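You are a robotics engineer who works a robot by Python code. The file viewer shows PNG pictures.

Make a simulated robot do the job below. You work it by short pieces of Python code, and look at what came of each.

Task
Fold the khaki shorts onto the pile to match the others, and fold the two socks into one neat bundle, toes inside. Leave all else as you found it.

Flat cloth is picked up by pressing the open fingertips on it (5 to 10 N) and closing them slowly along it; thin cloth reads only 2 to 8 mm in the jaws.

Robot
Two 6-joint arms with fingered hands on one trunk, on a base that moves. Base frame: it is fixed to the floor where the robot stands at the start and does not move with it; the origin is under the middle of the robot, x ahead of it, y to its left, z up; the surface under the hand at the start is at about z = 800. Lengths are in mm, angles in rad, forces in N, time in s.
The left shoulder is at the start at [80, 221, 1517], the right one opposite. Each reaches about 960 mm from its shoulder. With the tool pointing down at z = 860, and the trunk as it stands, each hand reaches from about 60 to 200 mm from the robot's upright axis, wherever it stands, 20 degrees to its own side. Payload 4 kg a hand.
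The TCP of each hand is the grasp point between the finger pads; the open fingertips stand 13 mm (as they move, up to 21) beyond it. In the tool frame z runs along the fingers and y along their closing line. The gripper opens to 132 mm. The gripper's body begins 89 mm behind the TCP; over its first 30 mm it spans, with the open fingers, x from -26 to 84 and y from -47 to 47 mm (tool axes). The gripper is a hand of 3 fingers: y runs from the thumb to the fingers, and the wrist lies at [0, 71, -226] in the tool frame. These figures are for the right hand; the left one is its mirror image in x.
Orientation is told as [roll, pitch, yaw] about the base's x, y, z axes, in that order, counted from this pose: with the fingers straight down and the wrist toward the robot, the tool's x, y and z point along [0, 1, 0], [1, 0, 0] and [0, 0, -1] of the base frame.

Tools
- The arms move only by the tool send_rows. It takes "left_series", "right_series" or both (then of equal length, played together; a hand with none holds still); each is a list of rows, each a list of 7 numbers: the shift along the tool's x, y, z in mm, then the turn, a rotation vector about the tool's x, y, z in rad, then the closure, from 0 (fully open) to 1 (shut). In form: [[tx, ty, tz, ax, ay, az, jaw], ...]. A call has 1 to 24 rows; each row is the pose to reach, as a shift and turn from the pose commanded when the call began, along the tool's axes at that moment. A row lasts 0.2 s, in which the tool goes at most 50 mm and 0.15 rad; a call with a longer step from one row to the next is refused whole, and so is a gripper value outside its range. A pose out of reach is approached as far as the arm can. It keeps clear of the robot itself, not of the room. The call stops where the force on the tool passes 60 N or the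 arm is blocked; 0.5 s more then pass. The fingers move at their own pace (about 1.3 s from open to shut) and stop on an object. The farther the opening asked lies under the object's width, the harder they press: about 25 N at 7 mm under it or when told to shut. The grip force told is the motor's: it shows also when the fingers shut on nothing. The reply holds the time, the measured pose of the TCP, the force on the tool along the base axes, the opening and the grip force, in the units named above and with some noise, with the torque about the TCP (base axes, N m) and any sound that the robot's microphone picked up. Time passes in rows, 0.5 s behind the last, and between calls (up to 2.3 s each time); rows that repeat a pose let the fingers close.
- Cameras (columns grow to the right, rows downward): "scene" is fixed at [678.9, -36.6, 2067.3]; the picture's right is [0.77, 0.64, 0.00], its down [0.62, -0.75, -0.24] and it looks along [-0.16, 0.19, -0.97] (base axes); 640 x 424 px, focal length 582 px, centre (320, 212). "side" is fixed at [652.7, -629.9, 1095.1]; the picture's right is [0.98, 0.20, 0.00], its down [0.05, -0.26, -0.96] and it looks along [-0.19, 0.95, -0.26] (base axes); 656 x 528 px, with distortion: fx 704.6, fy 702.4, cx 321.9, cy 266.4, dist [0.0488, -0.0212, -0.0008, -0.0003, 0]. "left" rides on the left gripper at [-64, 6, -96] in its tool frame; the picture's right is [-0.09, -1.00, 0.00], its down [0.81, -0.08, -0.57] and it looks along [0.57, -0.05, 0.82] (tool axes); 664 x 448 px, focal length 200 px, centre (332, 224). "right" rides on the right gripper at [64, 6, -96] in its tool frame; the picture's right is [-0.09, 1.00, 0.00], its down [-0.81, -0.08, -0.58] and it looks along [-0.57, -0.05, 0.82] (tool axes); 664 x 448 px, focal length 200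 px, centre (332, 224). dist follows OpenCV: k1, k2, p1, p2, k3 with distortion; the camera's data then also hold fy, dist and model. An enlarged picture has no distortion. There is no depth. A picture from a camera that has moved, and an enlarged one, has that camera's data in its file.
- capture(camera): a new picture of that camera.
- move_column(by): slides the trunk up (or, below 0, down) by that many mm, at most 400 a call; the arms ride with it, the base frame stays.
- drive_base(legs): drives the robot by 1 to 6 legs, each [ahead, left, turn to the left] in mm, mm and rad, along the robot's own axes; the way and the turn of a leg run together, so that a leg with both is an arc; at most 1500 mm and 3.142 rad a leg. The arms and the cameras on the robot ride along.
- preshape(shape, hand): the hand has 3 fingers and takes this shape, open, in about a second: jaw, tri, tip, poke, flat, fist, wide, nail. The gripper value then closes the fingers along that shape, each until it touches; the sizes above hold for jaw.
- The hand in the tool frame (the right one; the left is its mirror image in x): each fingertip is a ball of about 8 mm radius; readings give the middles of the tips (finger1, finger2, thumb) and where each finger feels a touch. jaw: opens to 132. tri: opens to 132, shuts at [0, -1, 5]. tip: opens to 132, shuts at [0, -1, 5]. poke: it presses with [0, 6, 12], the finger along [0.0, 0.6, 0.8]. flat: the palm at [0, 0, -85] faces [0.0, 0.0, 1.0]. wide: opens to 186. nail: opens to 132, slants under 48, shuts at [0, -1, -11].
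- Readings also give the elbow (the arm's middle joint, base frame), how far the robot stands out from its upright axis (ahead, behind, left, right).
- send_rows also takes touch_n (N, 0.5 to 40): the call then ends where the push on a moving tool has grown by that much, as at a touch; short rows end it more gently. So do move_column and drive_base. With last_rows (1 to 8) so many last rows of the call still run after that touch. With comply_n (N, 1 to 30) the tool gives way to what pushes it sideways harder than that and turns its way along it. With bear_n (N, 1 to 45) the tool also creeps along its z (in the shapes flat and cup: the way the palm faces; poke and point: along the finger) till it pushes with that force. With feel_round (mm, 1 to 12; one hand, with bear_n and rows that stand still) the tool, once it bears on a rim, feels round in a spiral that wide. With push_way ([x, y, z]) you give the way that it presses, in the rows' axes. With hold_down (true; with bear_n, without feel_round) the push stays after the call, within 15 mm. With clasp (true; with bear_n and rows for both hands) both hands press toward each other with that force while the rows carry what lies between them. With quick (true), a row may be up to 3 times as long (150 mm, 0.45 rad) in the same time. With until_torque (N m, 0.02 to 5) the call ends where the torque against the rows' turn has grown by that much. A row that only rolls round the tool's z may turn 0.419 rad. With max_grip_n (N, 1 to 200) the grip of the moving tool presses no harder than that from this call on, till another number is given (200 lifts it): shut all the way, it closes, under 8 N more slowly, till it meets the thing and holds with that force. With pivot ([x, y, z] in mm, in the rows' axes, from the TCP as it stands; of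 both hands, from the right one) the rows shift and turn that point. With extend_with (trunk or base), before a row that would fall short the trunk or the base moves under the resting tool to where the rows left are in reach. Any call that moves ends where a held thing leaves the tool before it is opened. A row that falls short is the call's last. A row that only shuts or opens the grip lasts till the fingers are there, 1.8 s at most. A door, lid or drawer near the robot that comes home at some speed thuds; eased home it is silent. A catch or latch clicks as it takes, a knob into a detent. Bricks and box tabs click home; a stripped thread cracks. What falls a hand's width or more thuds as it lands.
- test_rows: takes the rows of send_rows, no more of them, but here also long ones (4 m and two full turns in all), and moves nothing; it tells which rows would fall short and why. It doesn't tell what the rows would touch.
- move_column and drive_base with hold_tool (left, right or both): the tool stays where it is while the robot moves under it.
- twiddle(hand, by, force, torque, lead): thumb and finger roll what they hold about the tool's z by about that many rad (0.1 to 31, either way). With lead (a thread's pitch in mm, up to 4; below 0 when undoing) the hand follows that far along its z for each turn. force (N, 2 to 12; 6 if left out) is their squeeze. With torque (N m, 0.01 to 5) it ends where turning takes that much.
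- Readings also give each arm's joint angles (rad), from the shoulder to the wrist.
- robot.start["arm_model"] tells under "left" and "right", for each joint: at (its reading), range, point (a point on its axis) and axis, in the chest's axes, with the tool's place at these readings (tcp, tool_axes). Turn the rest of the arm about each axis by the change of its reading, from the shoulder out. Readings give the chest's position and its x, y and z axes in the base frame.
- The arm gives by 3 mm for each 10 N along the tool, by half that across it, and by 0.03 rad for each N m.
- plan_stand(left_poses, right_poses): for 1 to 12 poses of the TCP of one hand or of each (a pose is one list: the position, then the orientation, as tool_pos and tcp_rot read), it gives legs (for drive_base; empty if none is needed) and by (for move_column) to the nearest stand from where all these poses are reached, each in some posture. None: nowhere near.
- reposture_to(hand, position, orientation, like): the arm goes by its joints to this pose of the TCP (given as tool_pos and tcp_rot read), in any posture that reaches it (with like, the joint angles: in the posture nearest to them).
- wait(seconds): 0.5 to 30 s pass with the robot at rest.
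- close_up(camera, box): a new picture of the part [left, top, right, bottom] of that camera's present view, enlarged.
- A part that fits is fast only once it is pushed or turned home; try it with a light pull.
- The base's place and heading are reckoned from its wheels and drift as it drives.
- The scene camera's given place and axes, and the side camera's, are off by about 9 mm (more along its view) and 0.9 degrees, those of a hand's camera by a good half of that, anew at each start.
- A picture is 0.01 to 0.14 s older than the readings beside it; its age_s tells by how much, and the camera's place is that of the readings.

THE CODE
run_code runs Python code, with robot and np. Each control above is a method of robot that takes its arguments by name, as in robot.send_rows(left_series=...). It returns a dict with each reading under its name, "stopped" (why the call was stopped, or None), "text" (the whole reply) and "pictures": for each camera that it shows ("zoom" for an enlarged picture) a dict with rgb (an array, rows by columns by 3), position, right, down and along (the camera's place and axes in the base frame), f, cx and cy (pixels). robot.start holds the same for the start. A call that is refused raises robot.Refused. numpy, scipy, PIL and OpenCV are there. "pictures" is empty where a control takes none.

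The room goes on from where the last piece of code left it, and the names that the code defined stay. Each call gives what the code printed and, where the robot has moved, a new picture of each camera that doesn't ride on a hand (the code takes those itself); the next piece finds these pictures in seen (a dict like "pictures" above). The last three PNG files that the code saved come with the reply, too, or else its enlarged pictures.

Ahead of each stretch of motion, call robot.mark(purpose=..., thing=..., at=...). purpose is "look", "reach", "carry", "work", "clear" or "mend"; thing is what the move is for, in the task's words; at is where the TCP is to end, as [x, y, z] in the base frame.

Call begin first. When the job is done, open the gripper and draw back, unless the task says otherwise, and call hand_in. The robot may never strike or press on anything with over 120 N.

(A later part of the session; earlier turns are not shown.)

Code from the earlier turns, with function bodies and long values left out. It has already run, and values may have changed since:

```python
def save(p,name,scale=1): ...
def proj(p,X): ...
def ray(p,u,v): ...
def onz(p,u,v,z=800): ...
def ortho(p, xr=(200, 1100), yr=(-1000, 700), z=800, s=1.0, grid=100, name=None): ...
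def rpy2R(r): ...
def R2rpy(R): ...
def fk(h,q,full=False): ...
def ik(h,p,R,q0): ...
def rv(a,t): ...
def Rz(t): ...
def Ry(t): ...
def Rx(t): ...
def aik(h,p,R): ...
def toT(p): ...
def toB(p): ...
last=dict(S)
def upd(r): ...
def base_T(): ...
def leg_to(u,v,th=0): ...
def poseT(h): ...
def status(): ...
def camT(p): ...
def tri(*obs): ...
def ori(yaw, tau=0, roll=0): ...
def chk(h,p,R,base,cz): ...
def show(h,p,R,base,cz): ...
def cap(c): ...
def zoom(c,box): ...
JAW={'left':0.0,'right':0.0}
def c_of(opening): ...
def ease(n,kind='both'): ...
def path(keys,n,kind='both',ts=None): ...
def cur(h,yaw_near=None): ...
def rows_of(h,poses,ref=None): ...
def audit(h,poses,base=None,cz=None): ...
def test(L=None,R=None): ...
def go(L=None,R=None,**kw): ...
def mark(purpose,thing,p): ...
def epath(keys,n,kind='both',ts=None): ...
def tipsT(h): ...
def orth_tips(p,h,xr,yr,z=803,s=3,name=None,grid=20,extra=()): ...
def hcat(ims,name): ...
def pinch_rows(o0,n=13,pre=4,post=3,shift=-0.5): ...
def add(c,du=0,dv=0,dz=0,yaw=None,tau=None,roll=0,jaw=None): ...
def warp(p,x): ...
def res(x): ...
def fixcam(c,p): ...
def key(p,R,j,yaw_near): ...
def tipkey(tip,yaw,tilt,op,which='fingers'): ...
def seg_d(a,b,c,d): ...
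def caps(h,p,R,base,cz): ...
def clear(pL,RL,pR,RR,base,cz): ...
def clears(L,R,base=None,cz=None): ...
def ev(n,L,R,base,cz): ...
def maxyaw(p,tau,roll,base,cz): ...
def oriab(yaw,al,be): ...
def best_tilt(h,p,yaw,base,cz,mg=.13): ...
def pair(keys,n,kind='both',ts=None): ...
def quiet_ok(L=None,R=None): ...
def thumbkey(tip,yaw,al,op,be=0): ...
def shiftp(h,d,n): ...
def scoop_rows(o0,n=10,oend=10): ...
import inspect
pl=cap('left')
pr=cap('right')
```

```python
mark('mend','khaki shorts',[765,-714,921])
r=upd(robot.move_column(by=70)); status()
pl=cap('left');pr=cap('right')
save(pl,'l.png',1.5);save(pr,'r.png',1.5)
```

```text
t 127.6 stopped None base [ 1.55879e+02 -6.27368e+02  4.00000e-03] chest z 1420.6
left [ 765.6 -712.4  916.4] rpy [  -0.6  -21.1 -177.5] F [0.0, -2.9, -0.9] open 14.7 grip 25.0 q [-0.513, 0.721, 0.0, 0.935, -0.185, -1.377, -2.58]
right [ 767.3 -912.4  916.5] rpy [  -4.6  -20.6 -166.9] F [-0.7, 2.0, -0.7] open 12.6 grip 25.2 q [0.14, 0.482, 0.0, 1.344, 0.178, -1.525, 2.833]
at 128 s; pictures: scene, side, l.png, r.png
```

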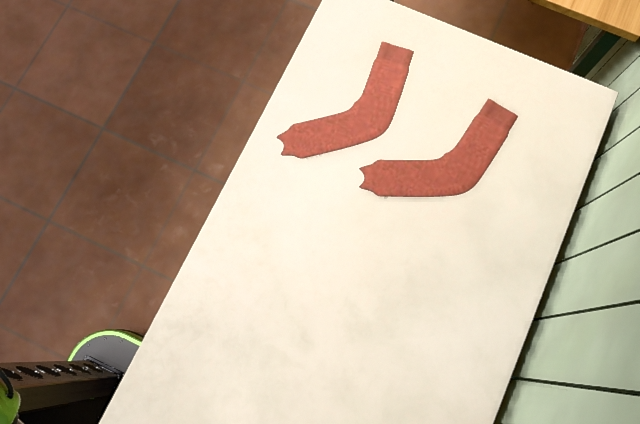

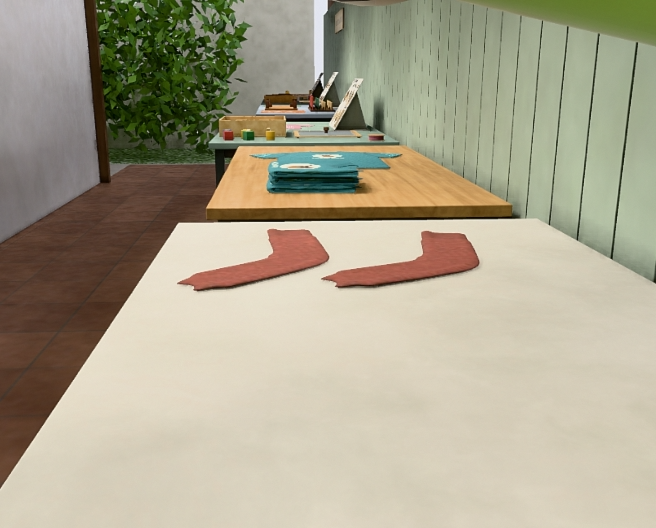

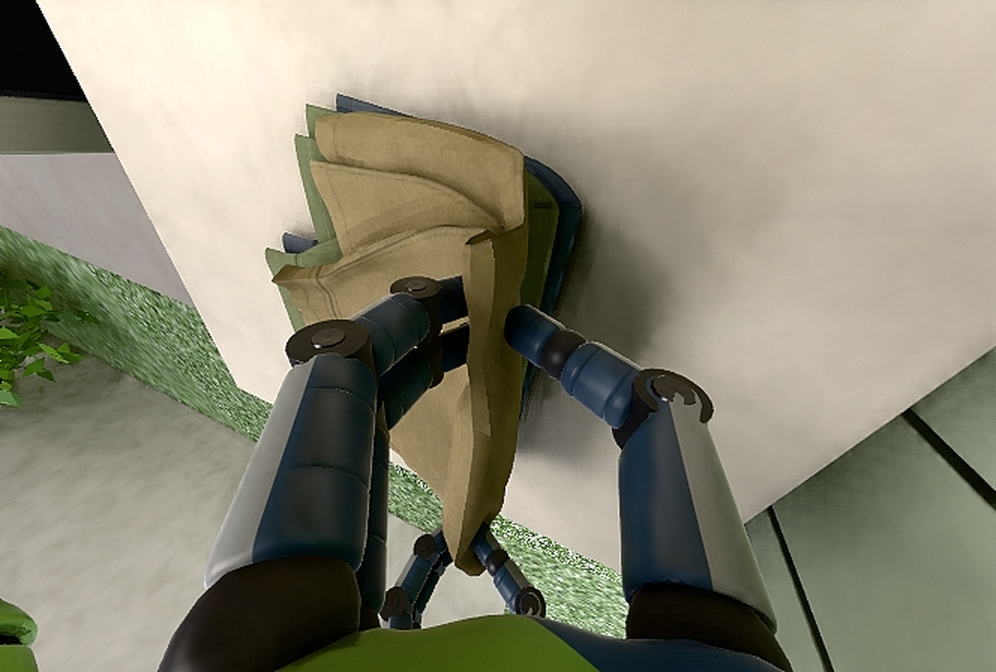

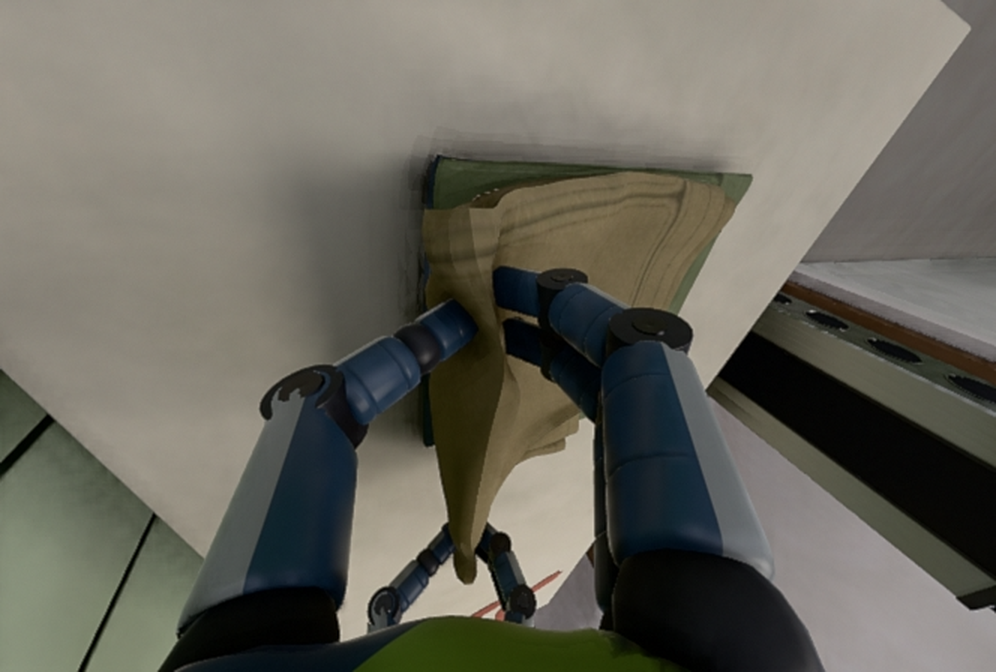

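```python
mark('mend','khaki shorts',[765,-714,1078])
r=upd(robot.move_column(by=160)); status()
pl=cap('left');pr=cap('right')
save(pl,'l.png',1.5);save(pr,'r.png',1.5)
```

```text
t 130.2 stopped None base [ 1.55976e+02 -6.27394e+02  4.00000e-03] chest z 1580.7
left [ 766.  -713.2 1075.5] rpy [  -0.6  -21.1 -177.5] F [0.3, -1.4, -0.3] open 14.6 grip 24.9 q [-0.515, 0.721, 0.0, 0.932, -0.185, -1.374, -2.578]
right [ 766.5 -912.1 1077.4] rpy [  -4.6  -20.6 -166.9] F [-0.6, 2.3, -1.7] open 12.8 grip 24.8 q [0.14, 0.48, 0.0, 1.346, 0.178, -1.524, 2.833]
at 131 s; pictures: scene, side, l.png, r.png
```

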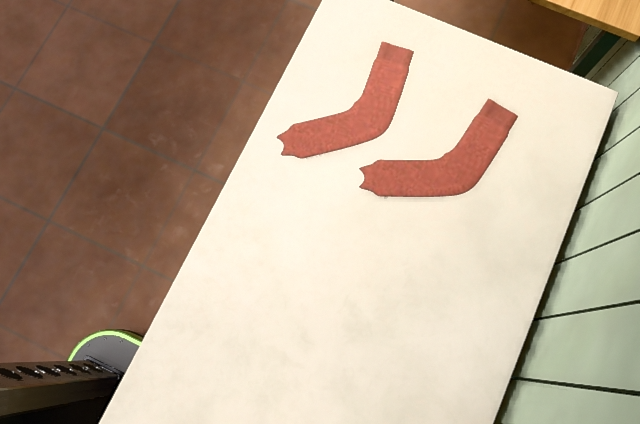

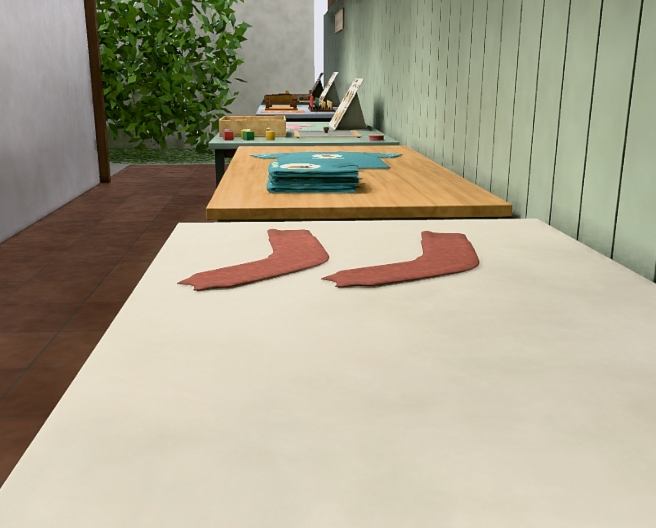

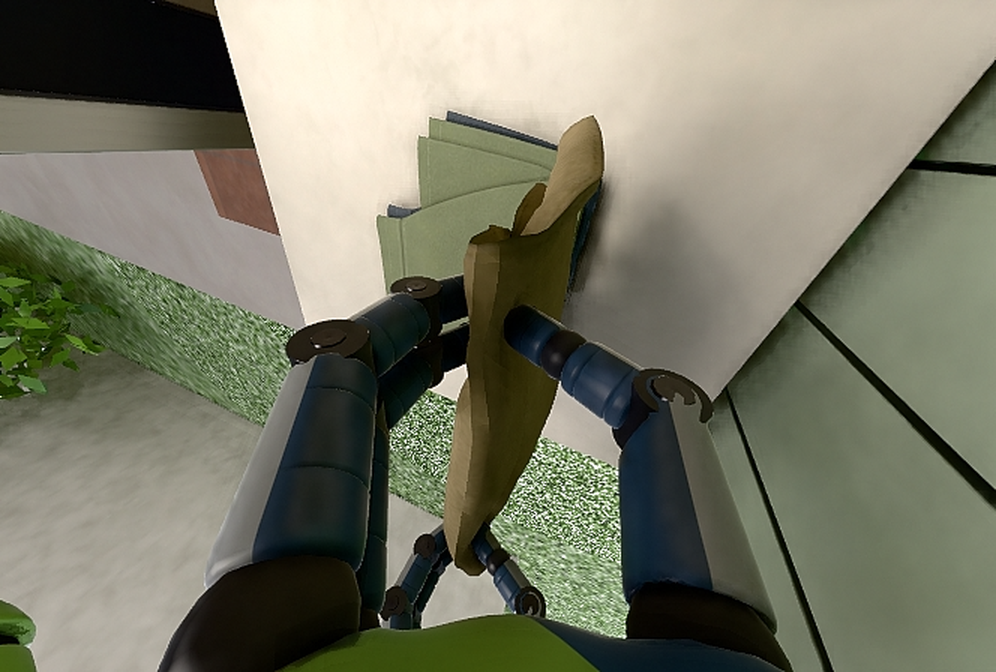

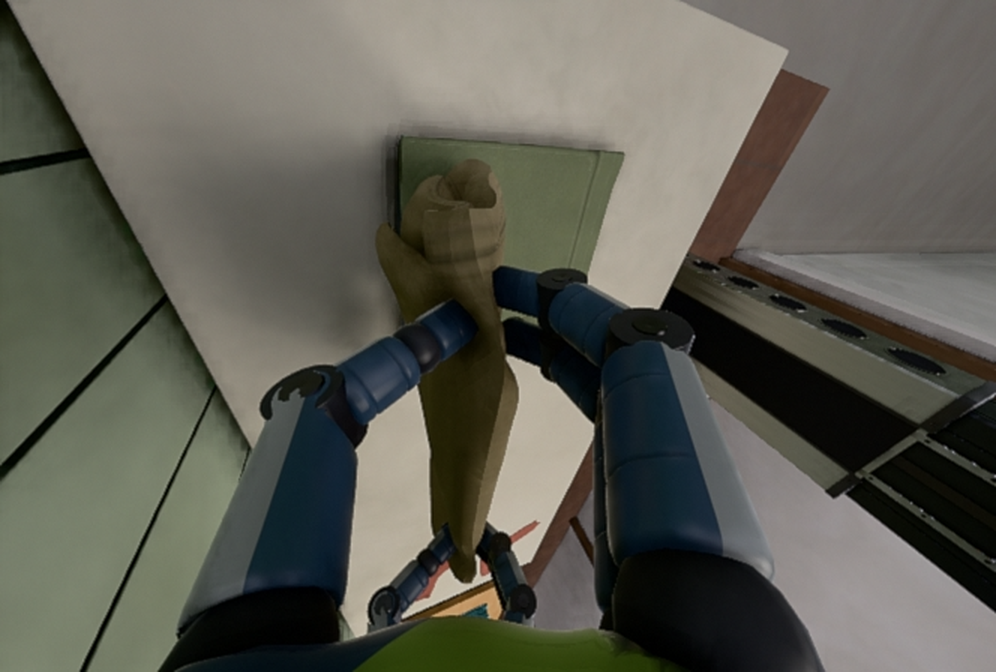

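```python
pl=cap('left');pr=cap('right')
hcat([ortho(pl,xr=(440,860),yr=(-1020,-600),z=826,s=1.8,grid=50),ortho(pr,xr=(440,860),yr=(-1020,-600),z=826,s=1.8,grid=50)],'o.png')
zl=zoom('left',(240,40,460,260)); zr=zoom('right',(200,70,420,290))
save(zl,'l.png');save(zr,'r.png')
print(pl['position'],pr['position'])
```

```text
[ 790.3570586  -648.31052631 1170.33791   ] [ 805.8176193  -975.17248317 1167.9209    ]
at 134 s; pictures: o.png, l.png, r.png
```

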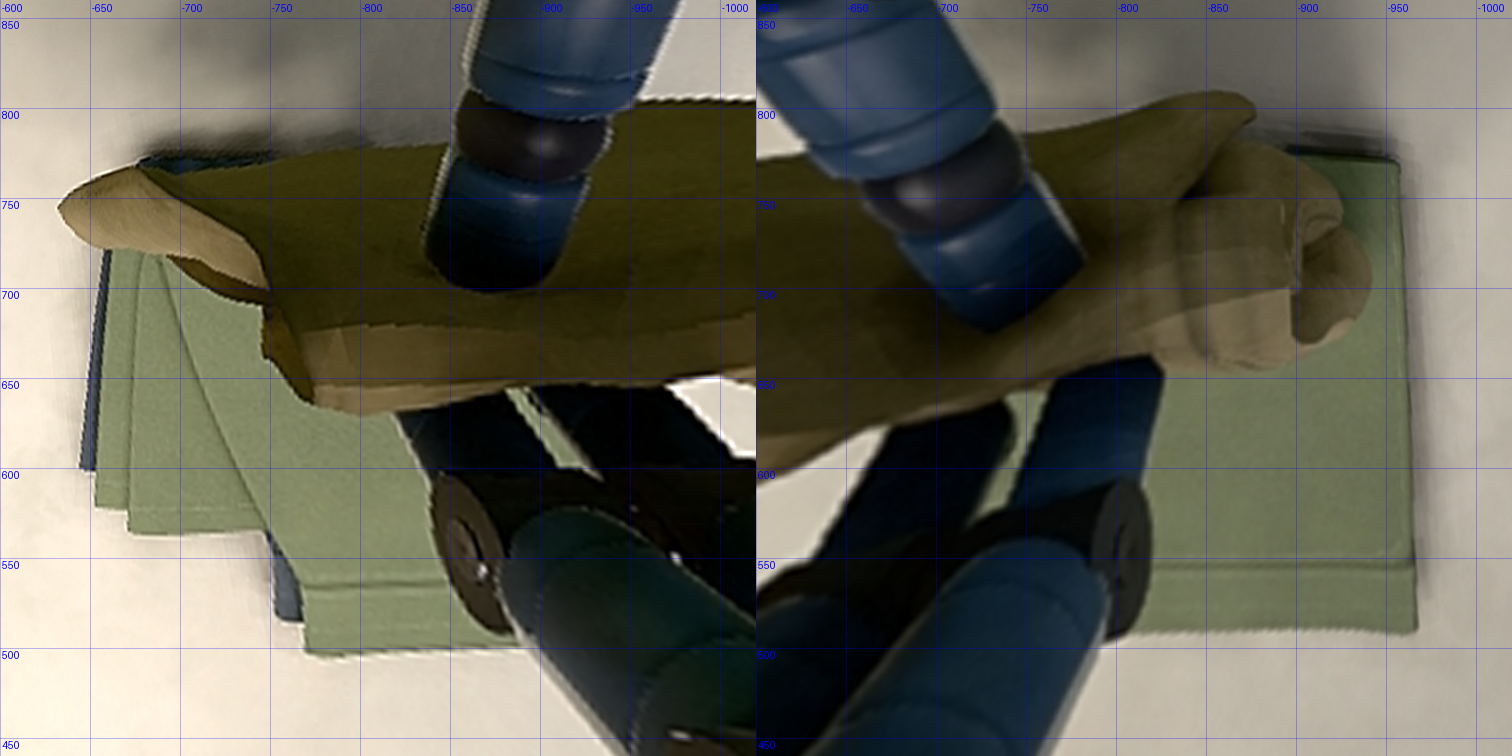

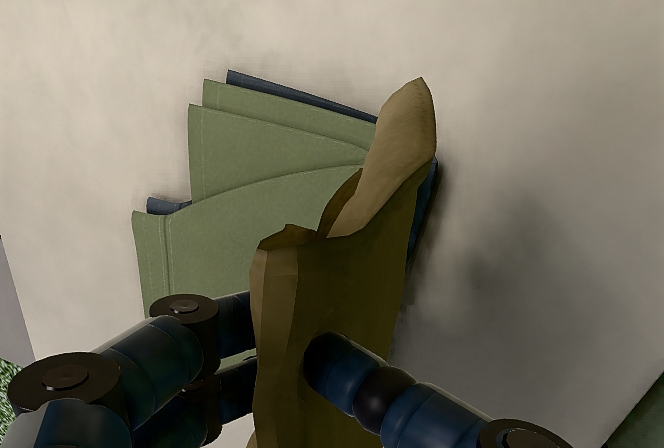

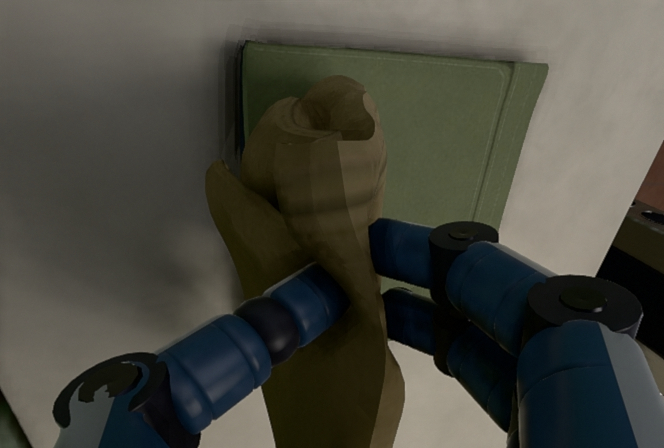

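```python
b=base_T()[:2]
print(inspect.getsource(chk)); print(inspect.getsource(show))
for (u,z,t,cz) in [(505,1075,10,1580),(505,1075,5,1580),(505,1075,15,1580),(515,1075,10,1580),(505,1060,10,1580),(550,1010,12,1580),(550,1010,12,1540),(600,965,15,1580),(600,965,15,1530),(650,925,18,1530),(650,925,18,1480),(690,890,21,1480),(690,890,21,1440),(734,851,21,1440),(734,851,21,1400),(734,851,21,1380)]:
    ev(str((u,z,t,cz)),(u,-713,z,-178,t,0,1),(u,-912,z,-167,t,-3,1),b,cz)
```

```text
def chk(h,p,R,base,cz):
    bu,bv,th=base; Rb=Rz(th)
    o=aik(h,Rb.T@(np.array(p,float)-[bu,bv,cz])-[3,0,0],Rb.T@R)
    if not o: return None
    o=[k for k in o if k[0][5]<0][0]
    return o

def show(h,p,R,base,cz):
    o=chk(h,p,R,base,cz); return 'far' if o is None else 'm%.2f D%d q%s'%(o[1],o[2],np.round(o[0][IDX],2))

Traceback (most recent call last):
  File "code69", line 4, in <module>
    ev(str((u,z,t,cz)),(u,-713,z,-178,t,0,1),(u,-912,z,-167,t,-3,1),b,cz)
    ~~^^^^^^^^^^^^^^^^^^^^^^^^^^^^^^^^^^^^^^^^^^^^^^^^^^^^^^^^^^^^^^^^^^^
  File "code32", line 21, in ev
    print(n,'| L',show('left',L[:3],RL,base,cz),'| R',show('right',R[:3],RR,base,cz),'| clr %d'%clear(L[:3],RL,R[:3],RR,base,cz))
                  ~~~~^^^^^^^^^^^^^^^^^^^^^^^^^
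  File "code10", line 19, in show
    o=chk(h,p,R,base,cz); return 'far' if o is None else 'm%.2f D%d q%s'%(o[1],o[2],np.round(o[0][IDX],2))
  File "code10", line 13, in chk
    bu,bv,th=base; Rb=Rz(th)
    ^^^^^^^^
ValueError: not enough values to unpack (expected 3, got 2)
at 134 s; pictures: none, as the robot has not moved
```

```python
b=base_T()
for (u,z,t,cz) in [(505,1075,10,1580),(505,1075,5,1580),(505,1075,15,1580),(515,1075,10,1580),(505,1060,10,1580),(550,1010,12,1580),(550,1010,12,1540),(600,965,15,1580),(600,965,15,1530),(650,925,18,1530),(650,925,18,1480),(690,890,21,1480),(690,890,21,1440),(734,851,21,1440),(734,851,21,1400),(734,851,21,1380)]:
    ev(str((u,z,t,cz)),(u,-713,z,-178,t,0,1),(u,-912,z,-167,t,-3,1),b,cz)
```

```text
(505, 1075, 10, 1580) | L m0.36 D477 q[-0.91  0.07  1.91 -0.42 -1.65 -2.31] | R m0.28 D369 q[ 0.28 -0.31  2.28  0.23 -1.5   2.68] | clr 56
(505, 1075, 5, 1580) | L m0.41 D469 q[-0.95  0.03  1.94 -0.5  -1.6  -2.27] | R m0.25 D359 q[ 0.3  -0.37  2.31  0.27 -1.4   2.64] | clr 56
(505, 1075, 15, 1580) | L m0.31 D486 q[-0.87  0.1   1.87 -0.35 -1.69 -2.34] | R m0.29 D382 q[ 0.26 -0.25  2.24  0.2  -1.6   2.72] | clr 56
(515, 1075, 10, 1580) | L m0.37 D482 q[-0.89  0.08  1.89 -0.41 -1.64 -2.32] | R m0.31 D376 q[ 0.27 -0.28  2.26  0.22 -1.51  2.69] | clr 56
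(505, 1060, 10, 1580) | L m0.40 D485 q[-0.91  0.06  1.88 -0.42 -1.61 -2.29] | R m0.32 D380 q[ 0.28 -0.32  2.24  0.23 -1.46  2.67] | clr 56
(550, 1010, 12, 1580) | L m0.56 D543 q[-0.81  0.13  1.65 -0.37 -1.45 -2.32] | R m0.31 D451 q[ 0.23 -0.2   2.    0.2  -1.36  2.69] | clr 56
(550, 1010, 12, 1540) | L m0.45 D519 q[-0.81  0.14  1.75 -0.36 -1.55 -2.36] | R m0.28 D422 q[ 0.23 -0.18  2.1   0.2  -1.48  2.72] | clr 56
(600, 965, 15, 1580) | L m0.64 D606 q[-0.72  0.25  1.36 -0.31 -1.3  -2.36] | R m0.28 D525 q[ 0.19 -0.05  1.72  0.18 -1.28  2.72] | clr 56
(600, 965, 15, 1530) | L m0.57 D576 q[-0.72  0.25  1.5  -0.3  -1.44 -2.4 ] | R m0.26 D490 q[ 0.19 -0.04  1.86  0.17 -1.42  2.75] | clr 56
(650, 925, 18, 1530) | L m0.56 D638 q[-0.64  0.4   1.18 -0.25 -1.28 -2.44] | R m0.24 D563 q[ 0.16  0.12  1.56  0.16 -1.33  2.76] | clr 56
(650, 925, 18, 1480) | L m0.53 D611 q[-0.64  0.39  1.33 -0.24 -1.42 -2.48] | R m0.22 D531 q[ 0.16  0.13  1.7   0.15 -1.47  2.78] | clr 56
(690, 890, 21, 1480) | L m0.51 D666 q[-0.58  0.54  0.99 -0.21 -1.27 -2.5 ] | R m0.22 D594 q[ 0.15  0.26  1.42  0.14 -1.38  2.79] | clr 56
(690, 890, 21, 1440) | L m0.48 D646 q[-0.58  0.52  1.13 -0.2  -1.39 -2.52] | R m0.20 D571 q[ 0.15  0.27  1.52  0.14 -1.49  2.8 ] | clr 56
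(734, 851, 21, 1440) | L m0.49 D697 q[-0.54  0.7   0.72 -0.21 -1.15 -2.51] | R m0.21 D629 q[ 0.13  0.39  1.23  0.14 -1.32  2.79] | clr 56
(734, 851, 21, 1400) | L m0.46 D678 q[-0.54  0.66  0.9  -0.19 -1.29 -2.54] | R m0.20 D607 q[ 0.13  0.39  1.35  0.14 -1.44  2.81] | clr 56
(734, 851, 21, 1380) | L m0.45 D669 q[-0.54  0.65  0.97 -0.19 -1.35 -2.56] | R m0.19 D597 q[ 0.13  0.39  1.4   0.14 -1.49  2.81] | clr 56
at 134 s; pictures: none, as the robot has not moved
```

```python
cL=cur('left',-178);cR=cur('right',-167)
Lp=epath([cL,(510,-713,1074,-178,12,0,1)],13)
Rp=epath([cR,(510,-912,1075,-167,12,-3,1)],13)
ok,t=quiet_ok(Lp,Rp); print(t)
if ok:
    mark('mend','khaki shorts',[510,-713,1074])
    go(Lp,Rp)
    pl=cap('left');pr=cap('right')
    save(pl,'l.png',1.5);save(pr,'r.png',1.5)
    hcat([ortho(pl,xr=(400,820),yr=(-1020,-600),z=826,s=1.8,grid=50),ortho(pr,xr=(400,820),yr=(-1020,-600),z=826,s=1.8,grid=50)],'o.png')
```

```text
every row is in reach
left fingertips at the last pose, as now bent (base frame): [[663.0, -545.0, 1074.0], [670.0, -568.0, 1074.0], [687.0, -550.0, 1074.0]]
right fingertips at the last pose, as now bent (base frame): [[729.0, -761.0, 1075.0], [717.0, -741.0, 1074.0], [741.0, -741.0, 1073.0]]
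t 136.7 stopped None base [ 1.55976e+02 -6.27394e+02  4.00000e-03] chest z 1581.2
left [ 510.4 -711.6 1075.3] rpy [  -0.6  -11.9 -177.7] F [0.4, -2.5, -0.8] open 13.8 grip 24.8 q [-0.887, 0.075, 0.0, 1.906, -0.393, -1.669, -2.321]
right [ 511.3 -911.1 1075.7] rpy [   0.3  -12.3 -167.3] F [-0.8, 1.3, -1.4] open 12.8 grip 24.8 q [0.25, -0.284, 0.0, 2.265, 0.208, -1.543, 2.71]
at 137 s; pictures: scene, side, l.png, r.png, o.png
```

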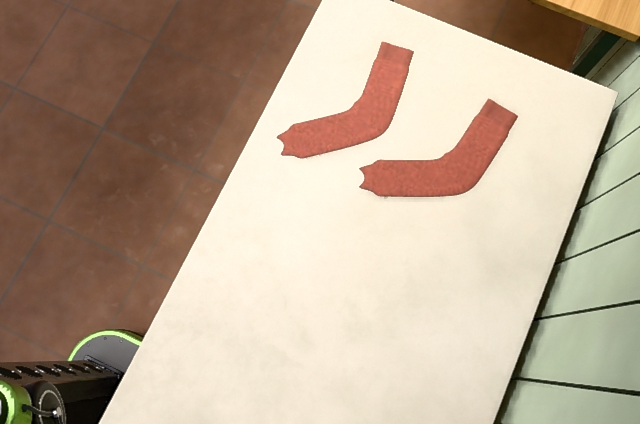

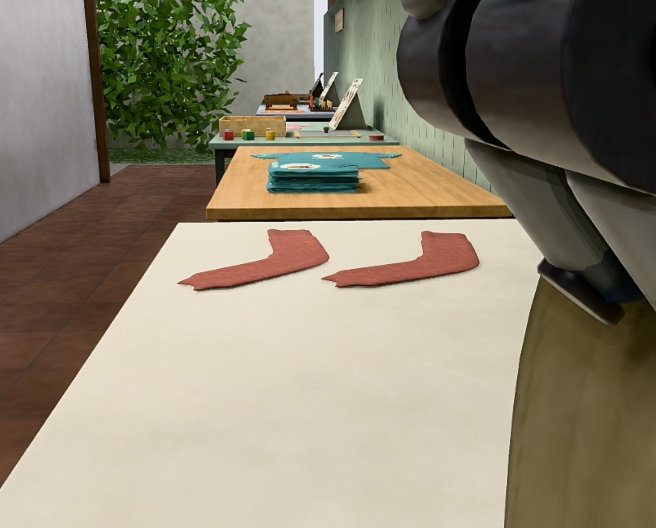

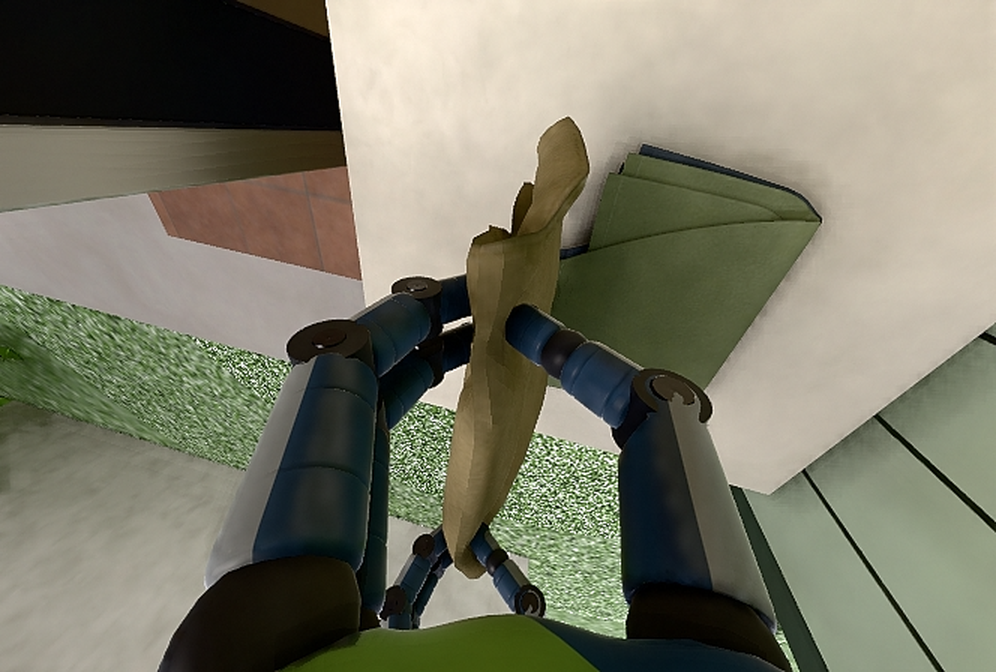

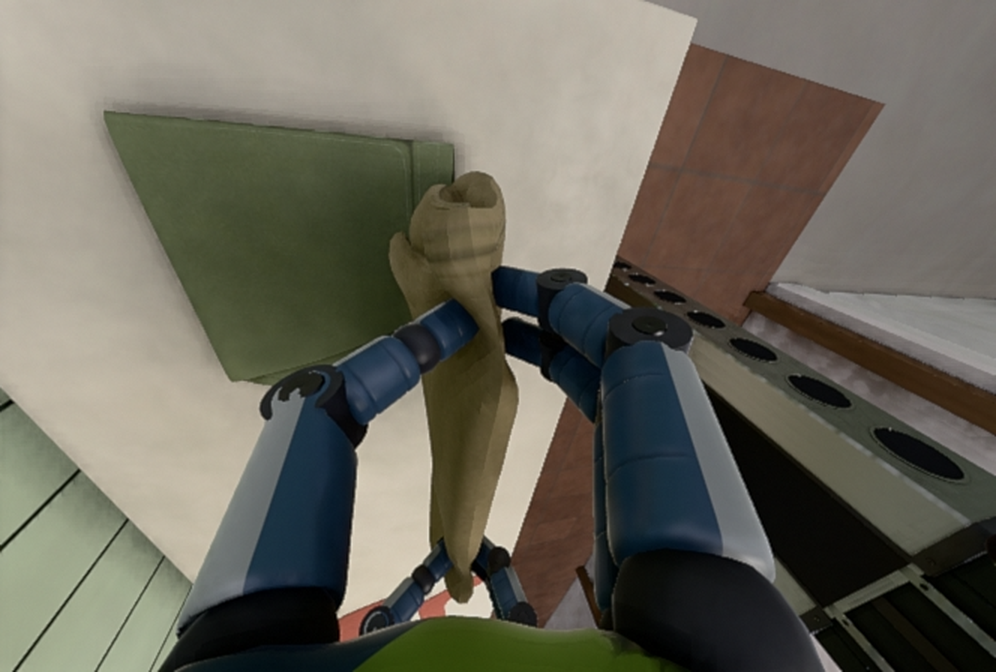

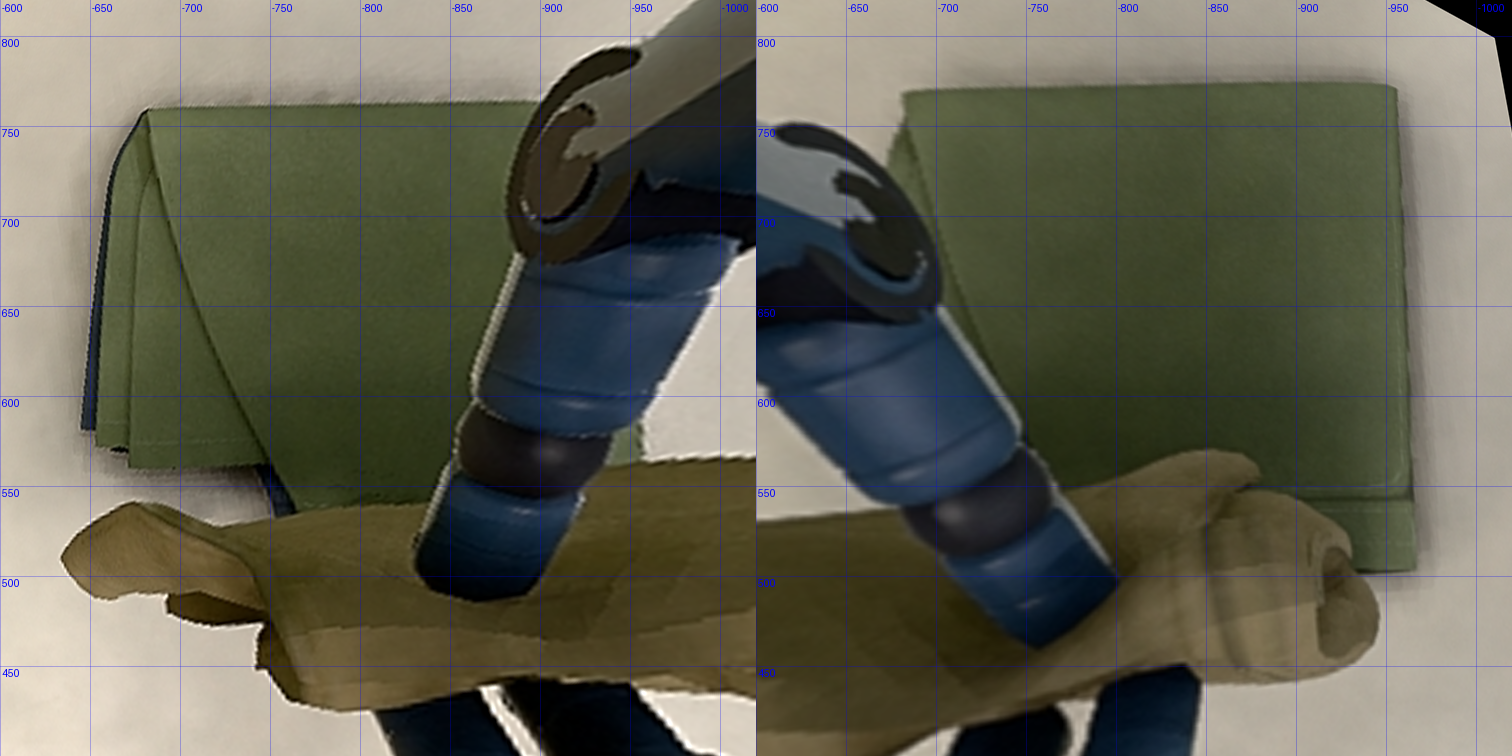

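```python
cL=cur('left',-178);cR=cur('right',-167)
way=[(516,1052,12),(542,1014,13),(600,960,16)]
Lp=epath([cL]+[(u,-713,z,-178,t,0,1) for u,z,t in way],10)
Rp=epath([cR]+[(u,-912,z,-167,t,-3,1) for u,z,t in way],10)
ok,t=quiet_ok(Lp,Rp); print(t)
if ok:
    mark('mend','khaki shorts',[600,-713,960])
    go(Lp,Rp)
    pl=cap('left');pr=cap('right')
    save(pl,'l.png',1.5);save(pr,'r.png',1.5)
    hcat([ortho(pl,xr=(400,820),yr=(-1020,-600),z=830,s=1.8,grid=50),ortho(pr,xr=(400,820),yr=(-1020,-600),z=830,s=1.8,grid=50)],'o.png')
```

```text
every row is in reach
left fingertips at the last pose, as now bent (base frame): [[751.0, -523.0, 959.0], [757.0, -546.0, 959.0], [775.0, -528.0, 956.0]]
right fingertips at the last pose, as now bent (base frame): [[815.0, -739.0, 960.0], [802.0, -718.0, 960.0], [826.0, -719.0, 957.0]]
t 141.4 stopped None base [ 1.55976e+02 -6.27394e+02  4.00000e-03] chest z 1580.5
left [ 598.  -713.   960.9] rpy [  -0.3  -16.2 -178.4] F [0.8, -2.0, -0.8] open 13.7 grip 25.6 q [-0.712, 0.237, 0.0, 1.365, -0.29, -1.3, -2.368]
right [ 598.6 -914.   959.9] rpy [  -0.9  -16.3 -167.2] F [-0.7, 2.7, -1.0] open 12.8 grip 25.4 q [0.187, -0.054, 0.0, 1.717, 0.18, -1.288, 2.721]
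at 141 s; pictures: scene, side, l.png, r.png, o.png
```

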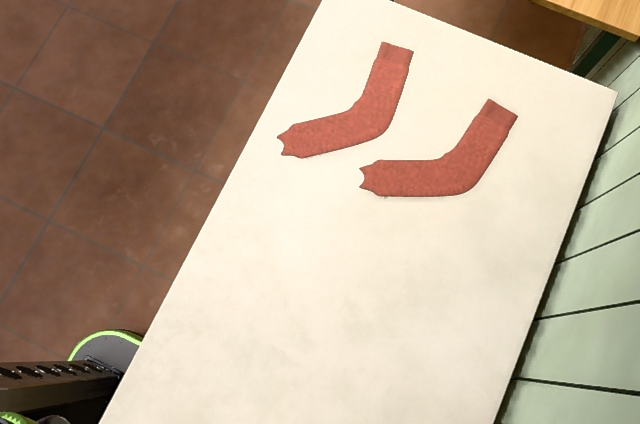

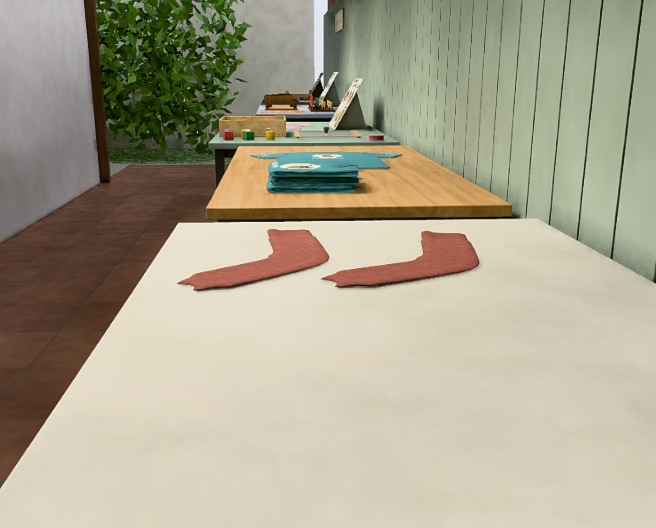

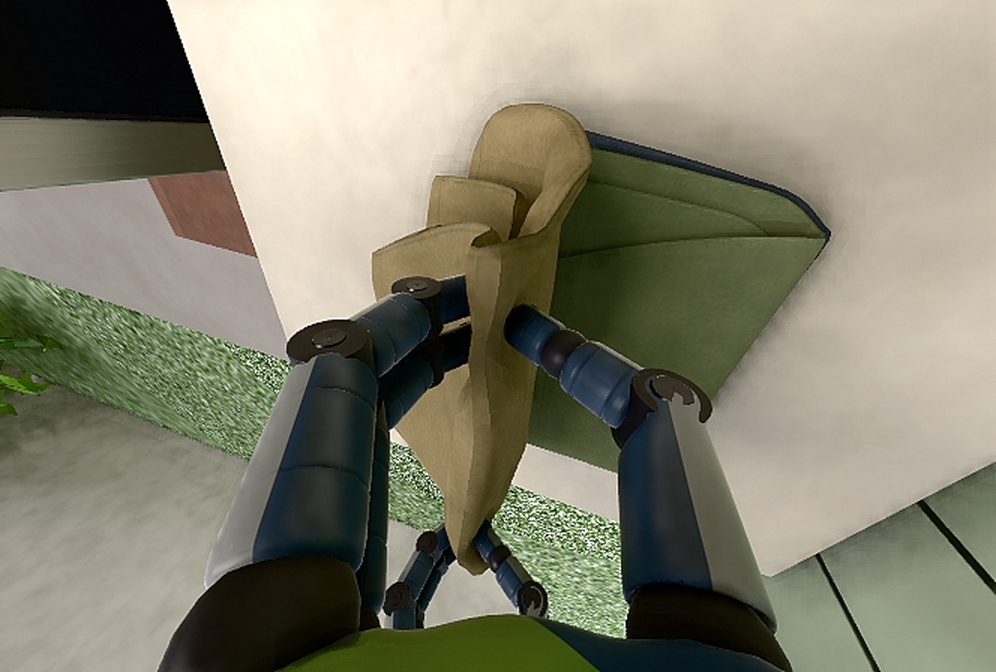

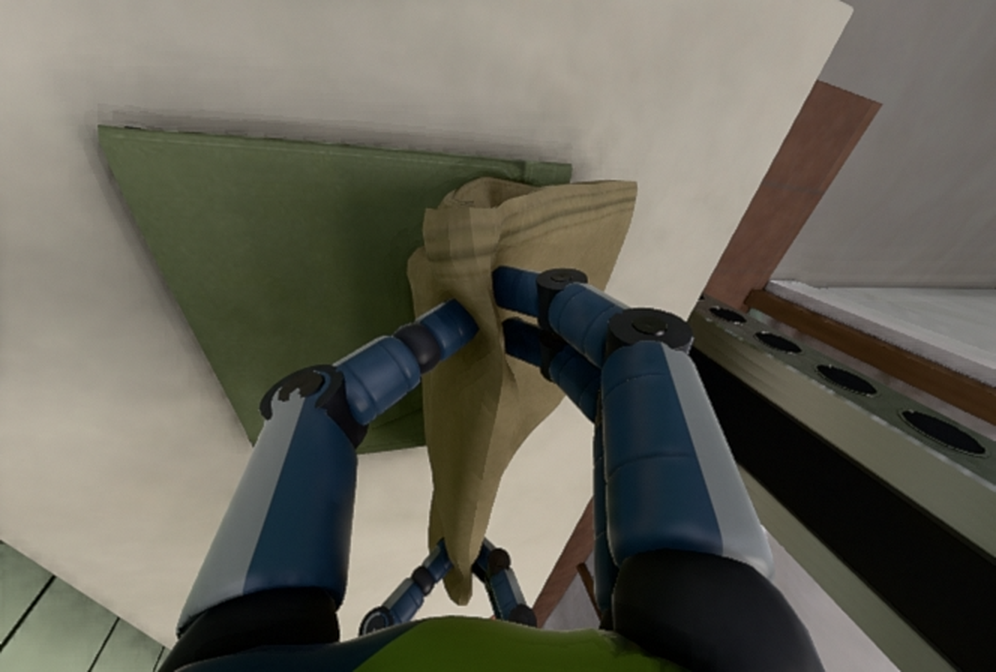

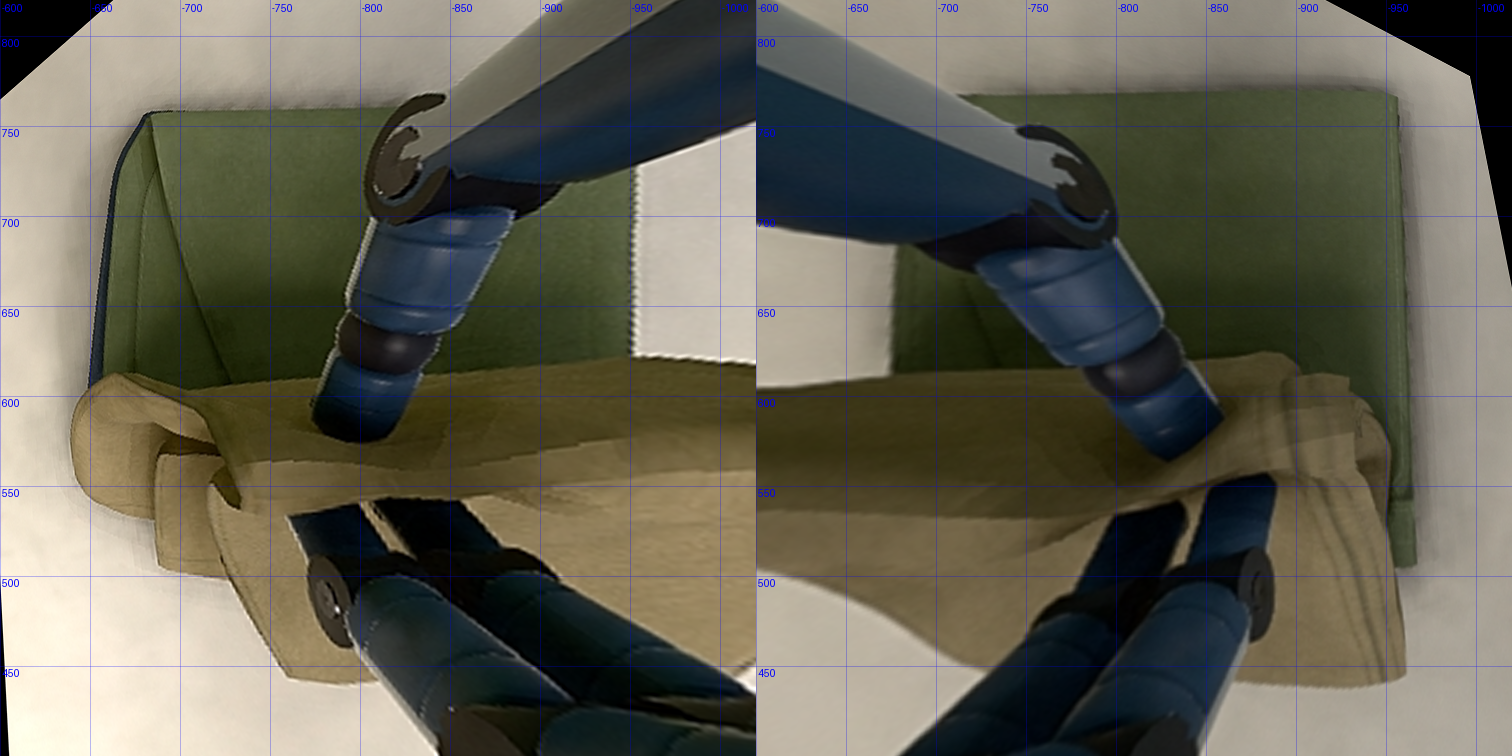

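```python
zl=zoom('left',(230,50,430,220)); zr=zoom('right',(250,90,450,250))
save(zl,'l.png',1.5);save(zr,'r.png',1.5)
```

```text
at 141 s; pictures: l.png, r.png
```

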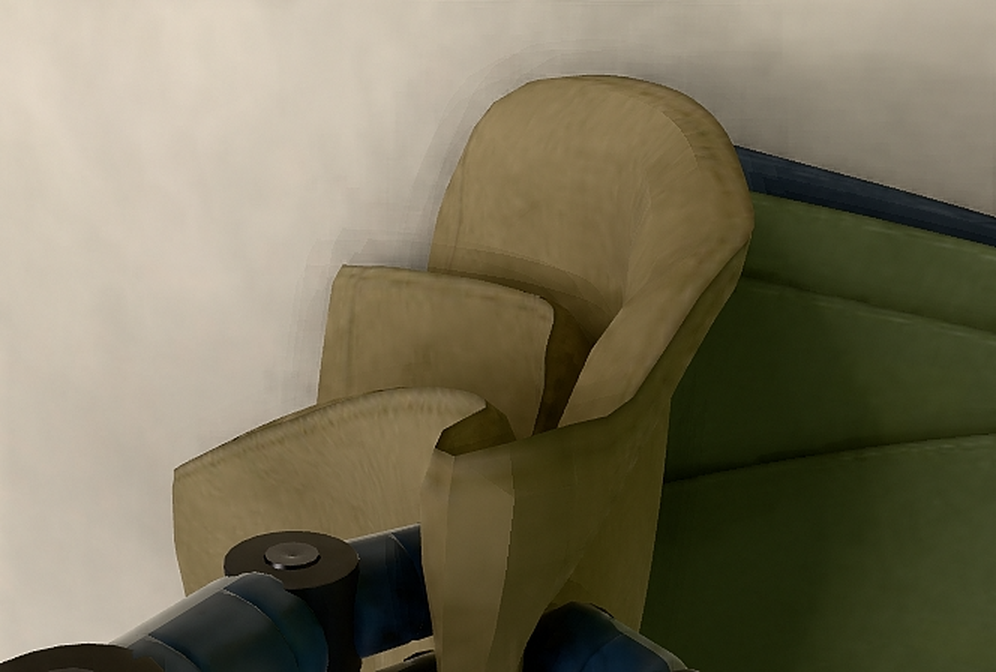

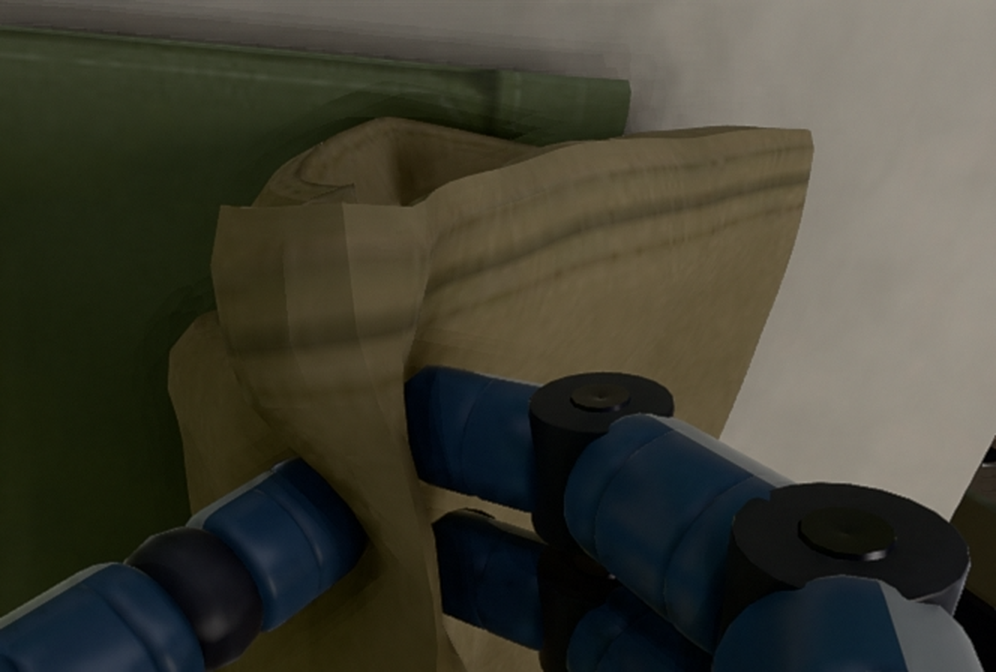

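```python
ev('a',(600,-713,960,-178,16,0,1),(600,-912,960,-167,16,-3,1),b,1430)
ev('b',(734,-713,851,-178,21,0,1),(734,-912,851,-167,21,-3,1),b,1430)
mark('mend','khaki shorts',[718,-713,864])
r=upd(robot.move_column(by=-150,hold_tool='both')); status()
cL=cur('left',-178);cR=cur('right',-167)
way=[(650,930,18),(690,895,20),(718,864,22)]
Lp=epath([cL]+[(u,-714,z,-178,t,0,1) for u,z,t in way],10)
Rp=epath([cR]+[(u,-914,z,-167,t,-3,1) for u,z,t in way],10)
ok,t=quiet_ok(Lp,Rp); print(t)
if ok:
    go(Lp,Rp)
    pl=cap('left');pr=cap('right')
    save(pl,'l.png',1.5);save(pr,'r.png',1.5)
    hcat([ortho(pl,xr=(400,820),yr=(-1020,-600),z=835,s=1.8,grid=50),ortho(pr,xr=(400,820),yr=(-1020,-600),z=835,s=1.8,grid=50)],'o.png')
```

```text
a | L m0.31 D530 q[-0.71  0.31  1.7  -0.29 -1.69 -2.48] | R m0.20 D436 q[ 0.19  0.04  2.06  0.17 -1.71  2.8 ] | clr 56
b | L m0.48 D692 q[-0.54  0.68  0.77 -0.2  -1.19 -2.52] | R m0.21 D623 q[ 0.13  0.39  1.26  0.14 -1.35  2.79] | clr 56
t 144.1 stopped None base [ 1.55976e+02 -6.27394e+02  4.00000e-03] chest z 1432.9
left [ 599.6 -713.5  961.8] rpy [  -0.3  -16.1 -178.4] F [0.6, -1.5, -0.7] open 13.7 grip 24.5 q [-0.712, 0.291, 0.0, 1.728, -0.283, -1.7, -2.487]
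right [ 598.9 -914.   960.1] rpy [  -0.9  -16.2 -167.2] F [-0.3, 1.6, -0.1] open 12.8 grip 25.7 q [0.187, 0.023, 0.0, 2.075, 0.173, -1.714, 2.796]
every row is in reach
left fingertips at the last pose, as now bent (base frame): [[865.0, -492.0, 864.0], [872.0, -515.0, 864.0], [889.0, -497.0, 858.0]]
right fingertips at the last pose, as now bent (base frame): [[929.0, -709.0, 865.0], [917.0, -688.0, 866.0], [940.0, -689.0, 860.0]]
t 146.5 stopped None base [ 1.55976e+02 -6.27394e+02  4.00000e-03] chest z 1432.4
left [ 719.4 -713.   864.2] rpy [  -0.7  -22.1 -177.8] F [0.8, -3.2, 0.0] open 13.6 grip 25.3 q [-0.552, 0.602, 0.0, 0.951, -0.19, -1.297, -2.531]
right [ 718.4 -915.   865.8] rpy [  -2.   -22.2 -167.5] F [-1.8, 3.2, 0.3] open 12.8 grip 25.4 q [0.133, 0.337, 0.0, 1.374, 0.131, -1.422, 2.806]
at 146 s; pictures: scene, side, l.png, r.png, o.png
```

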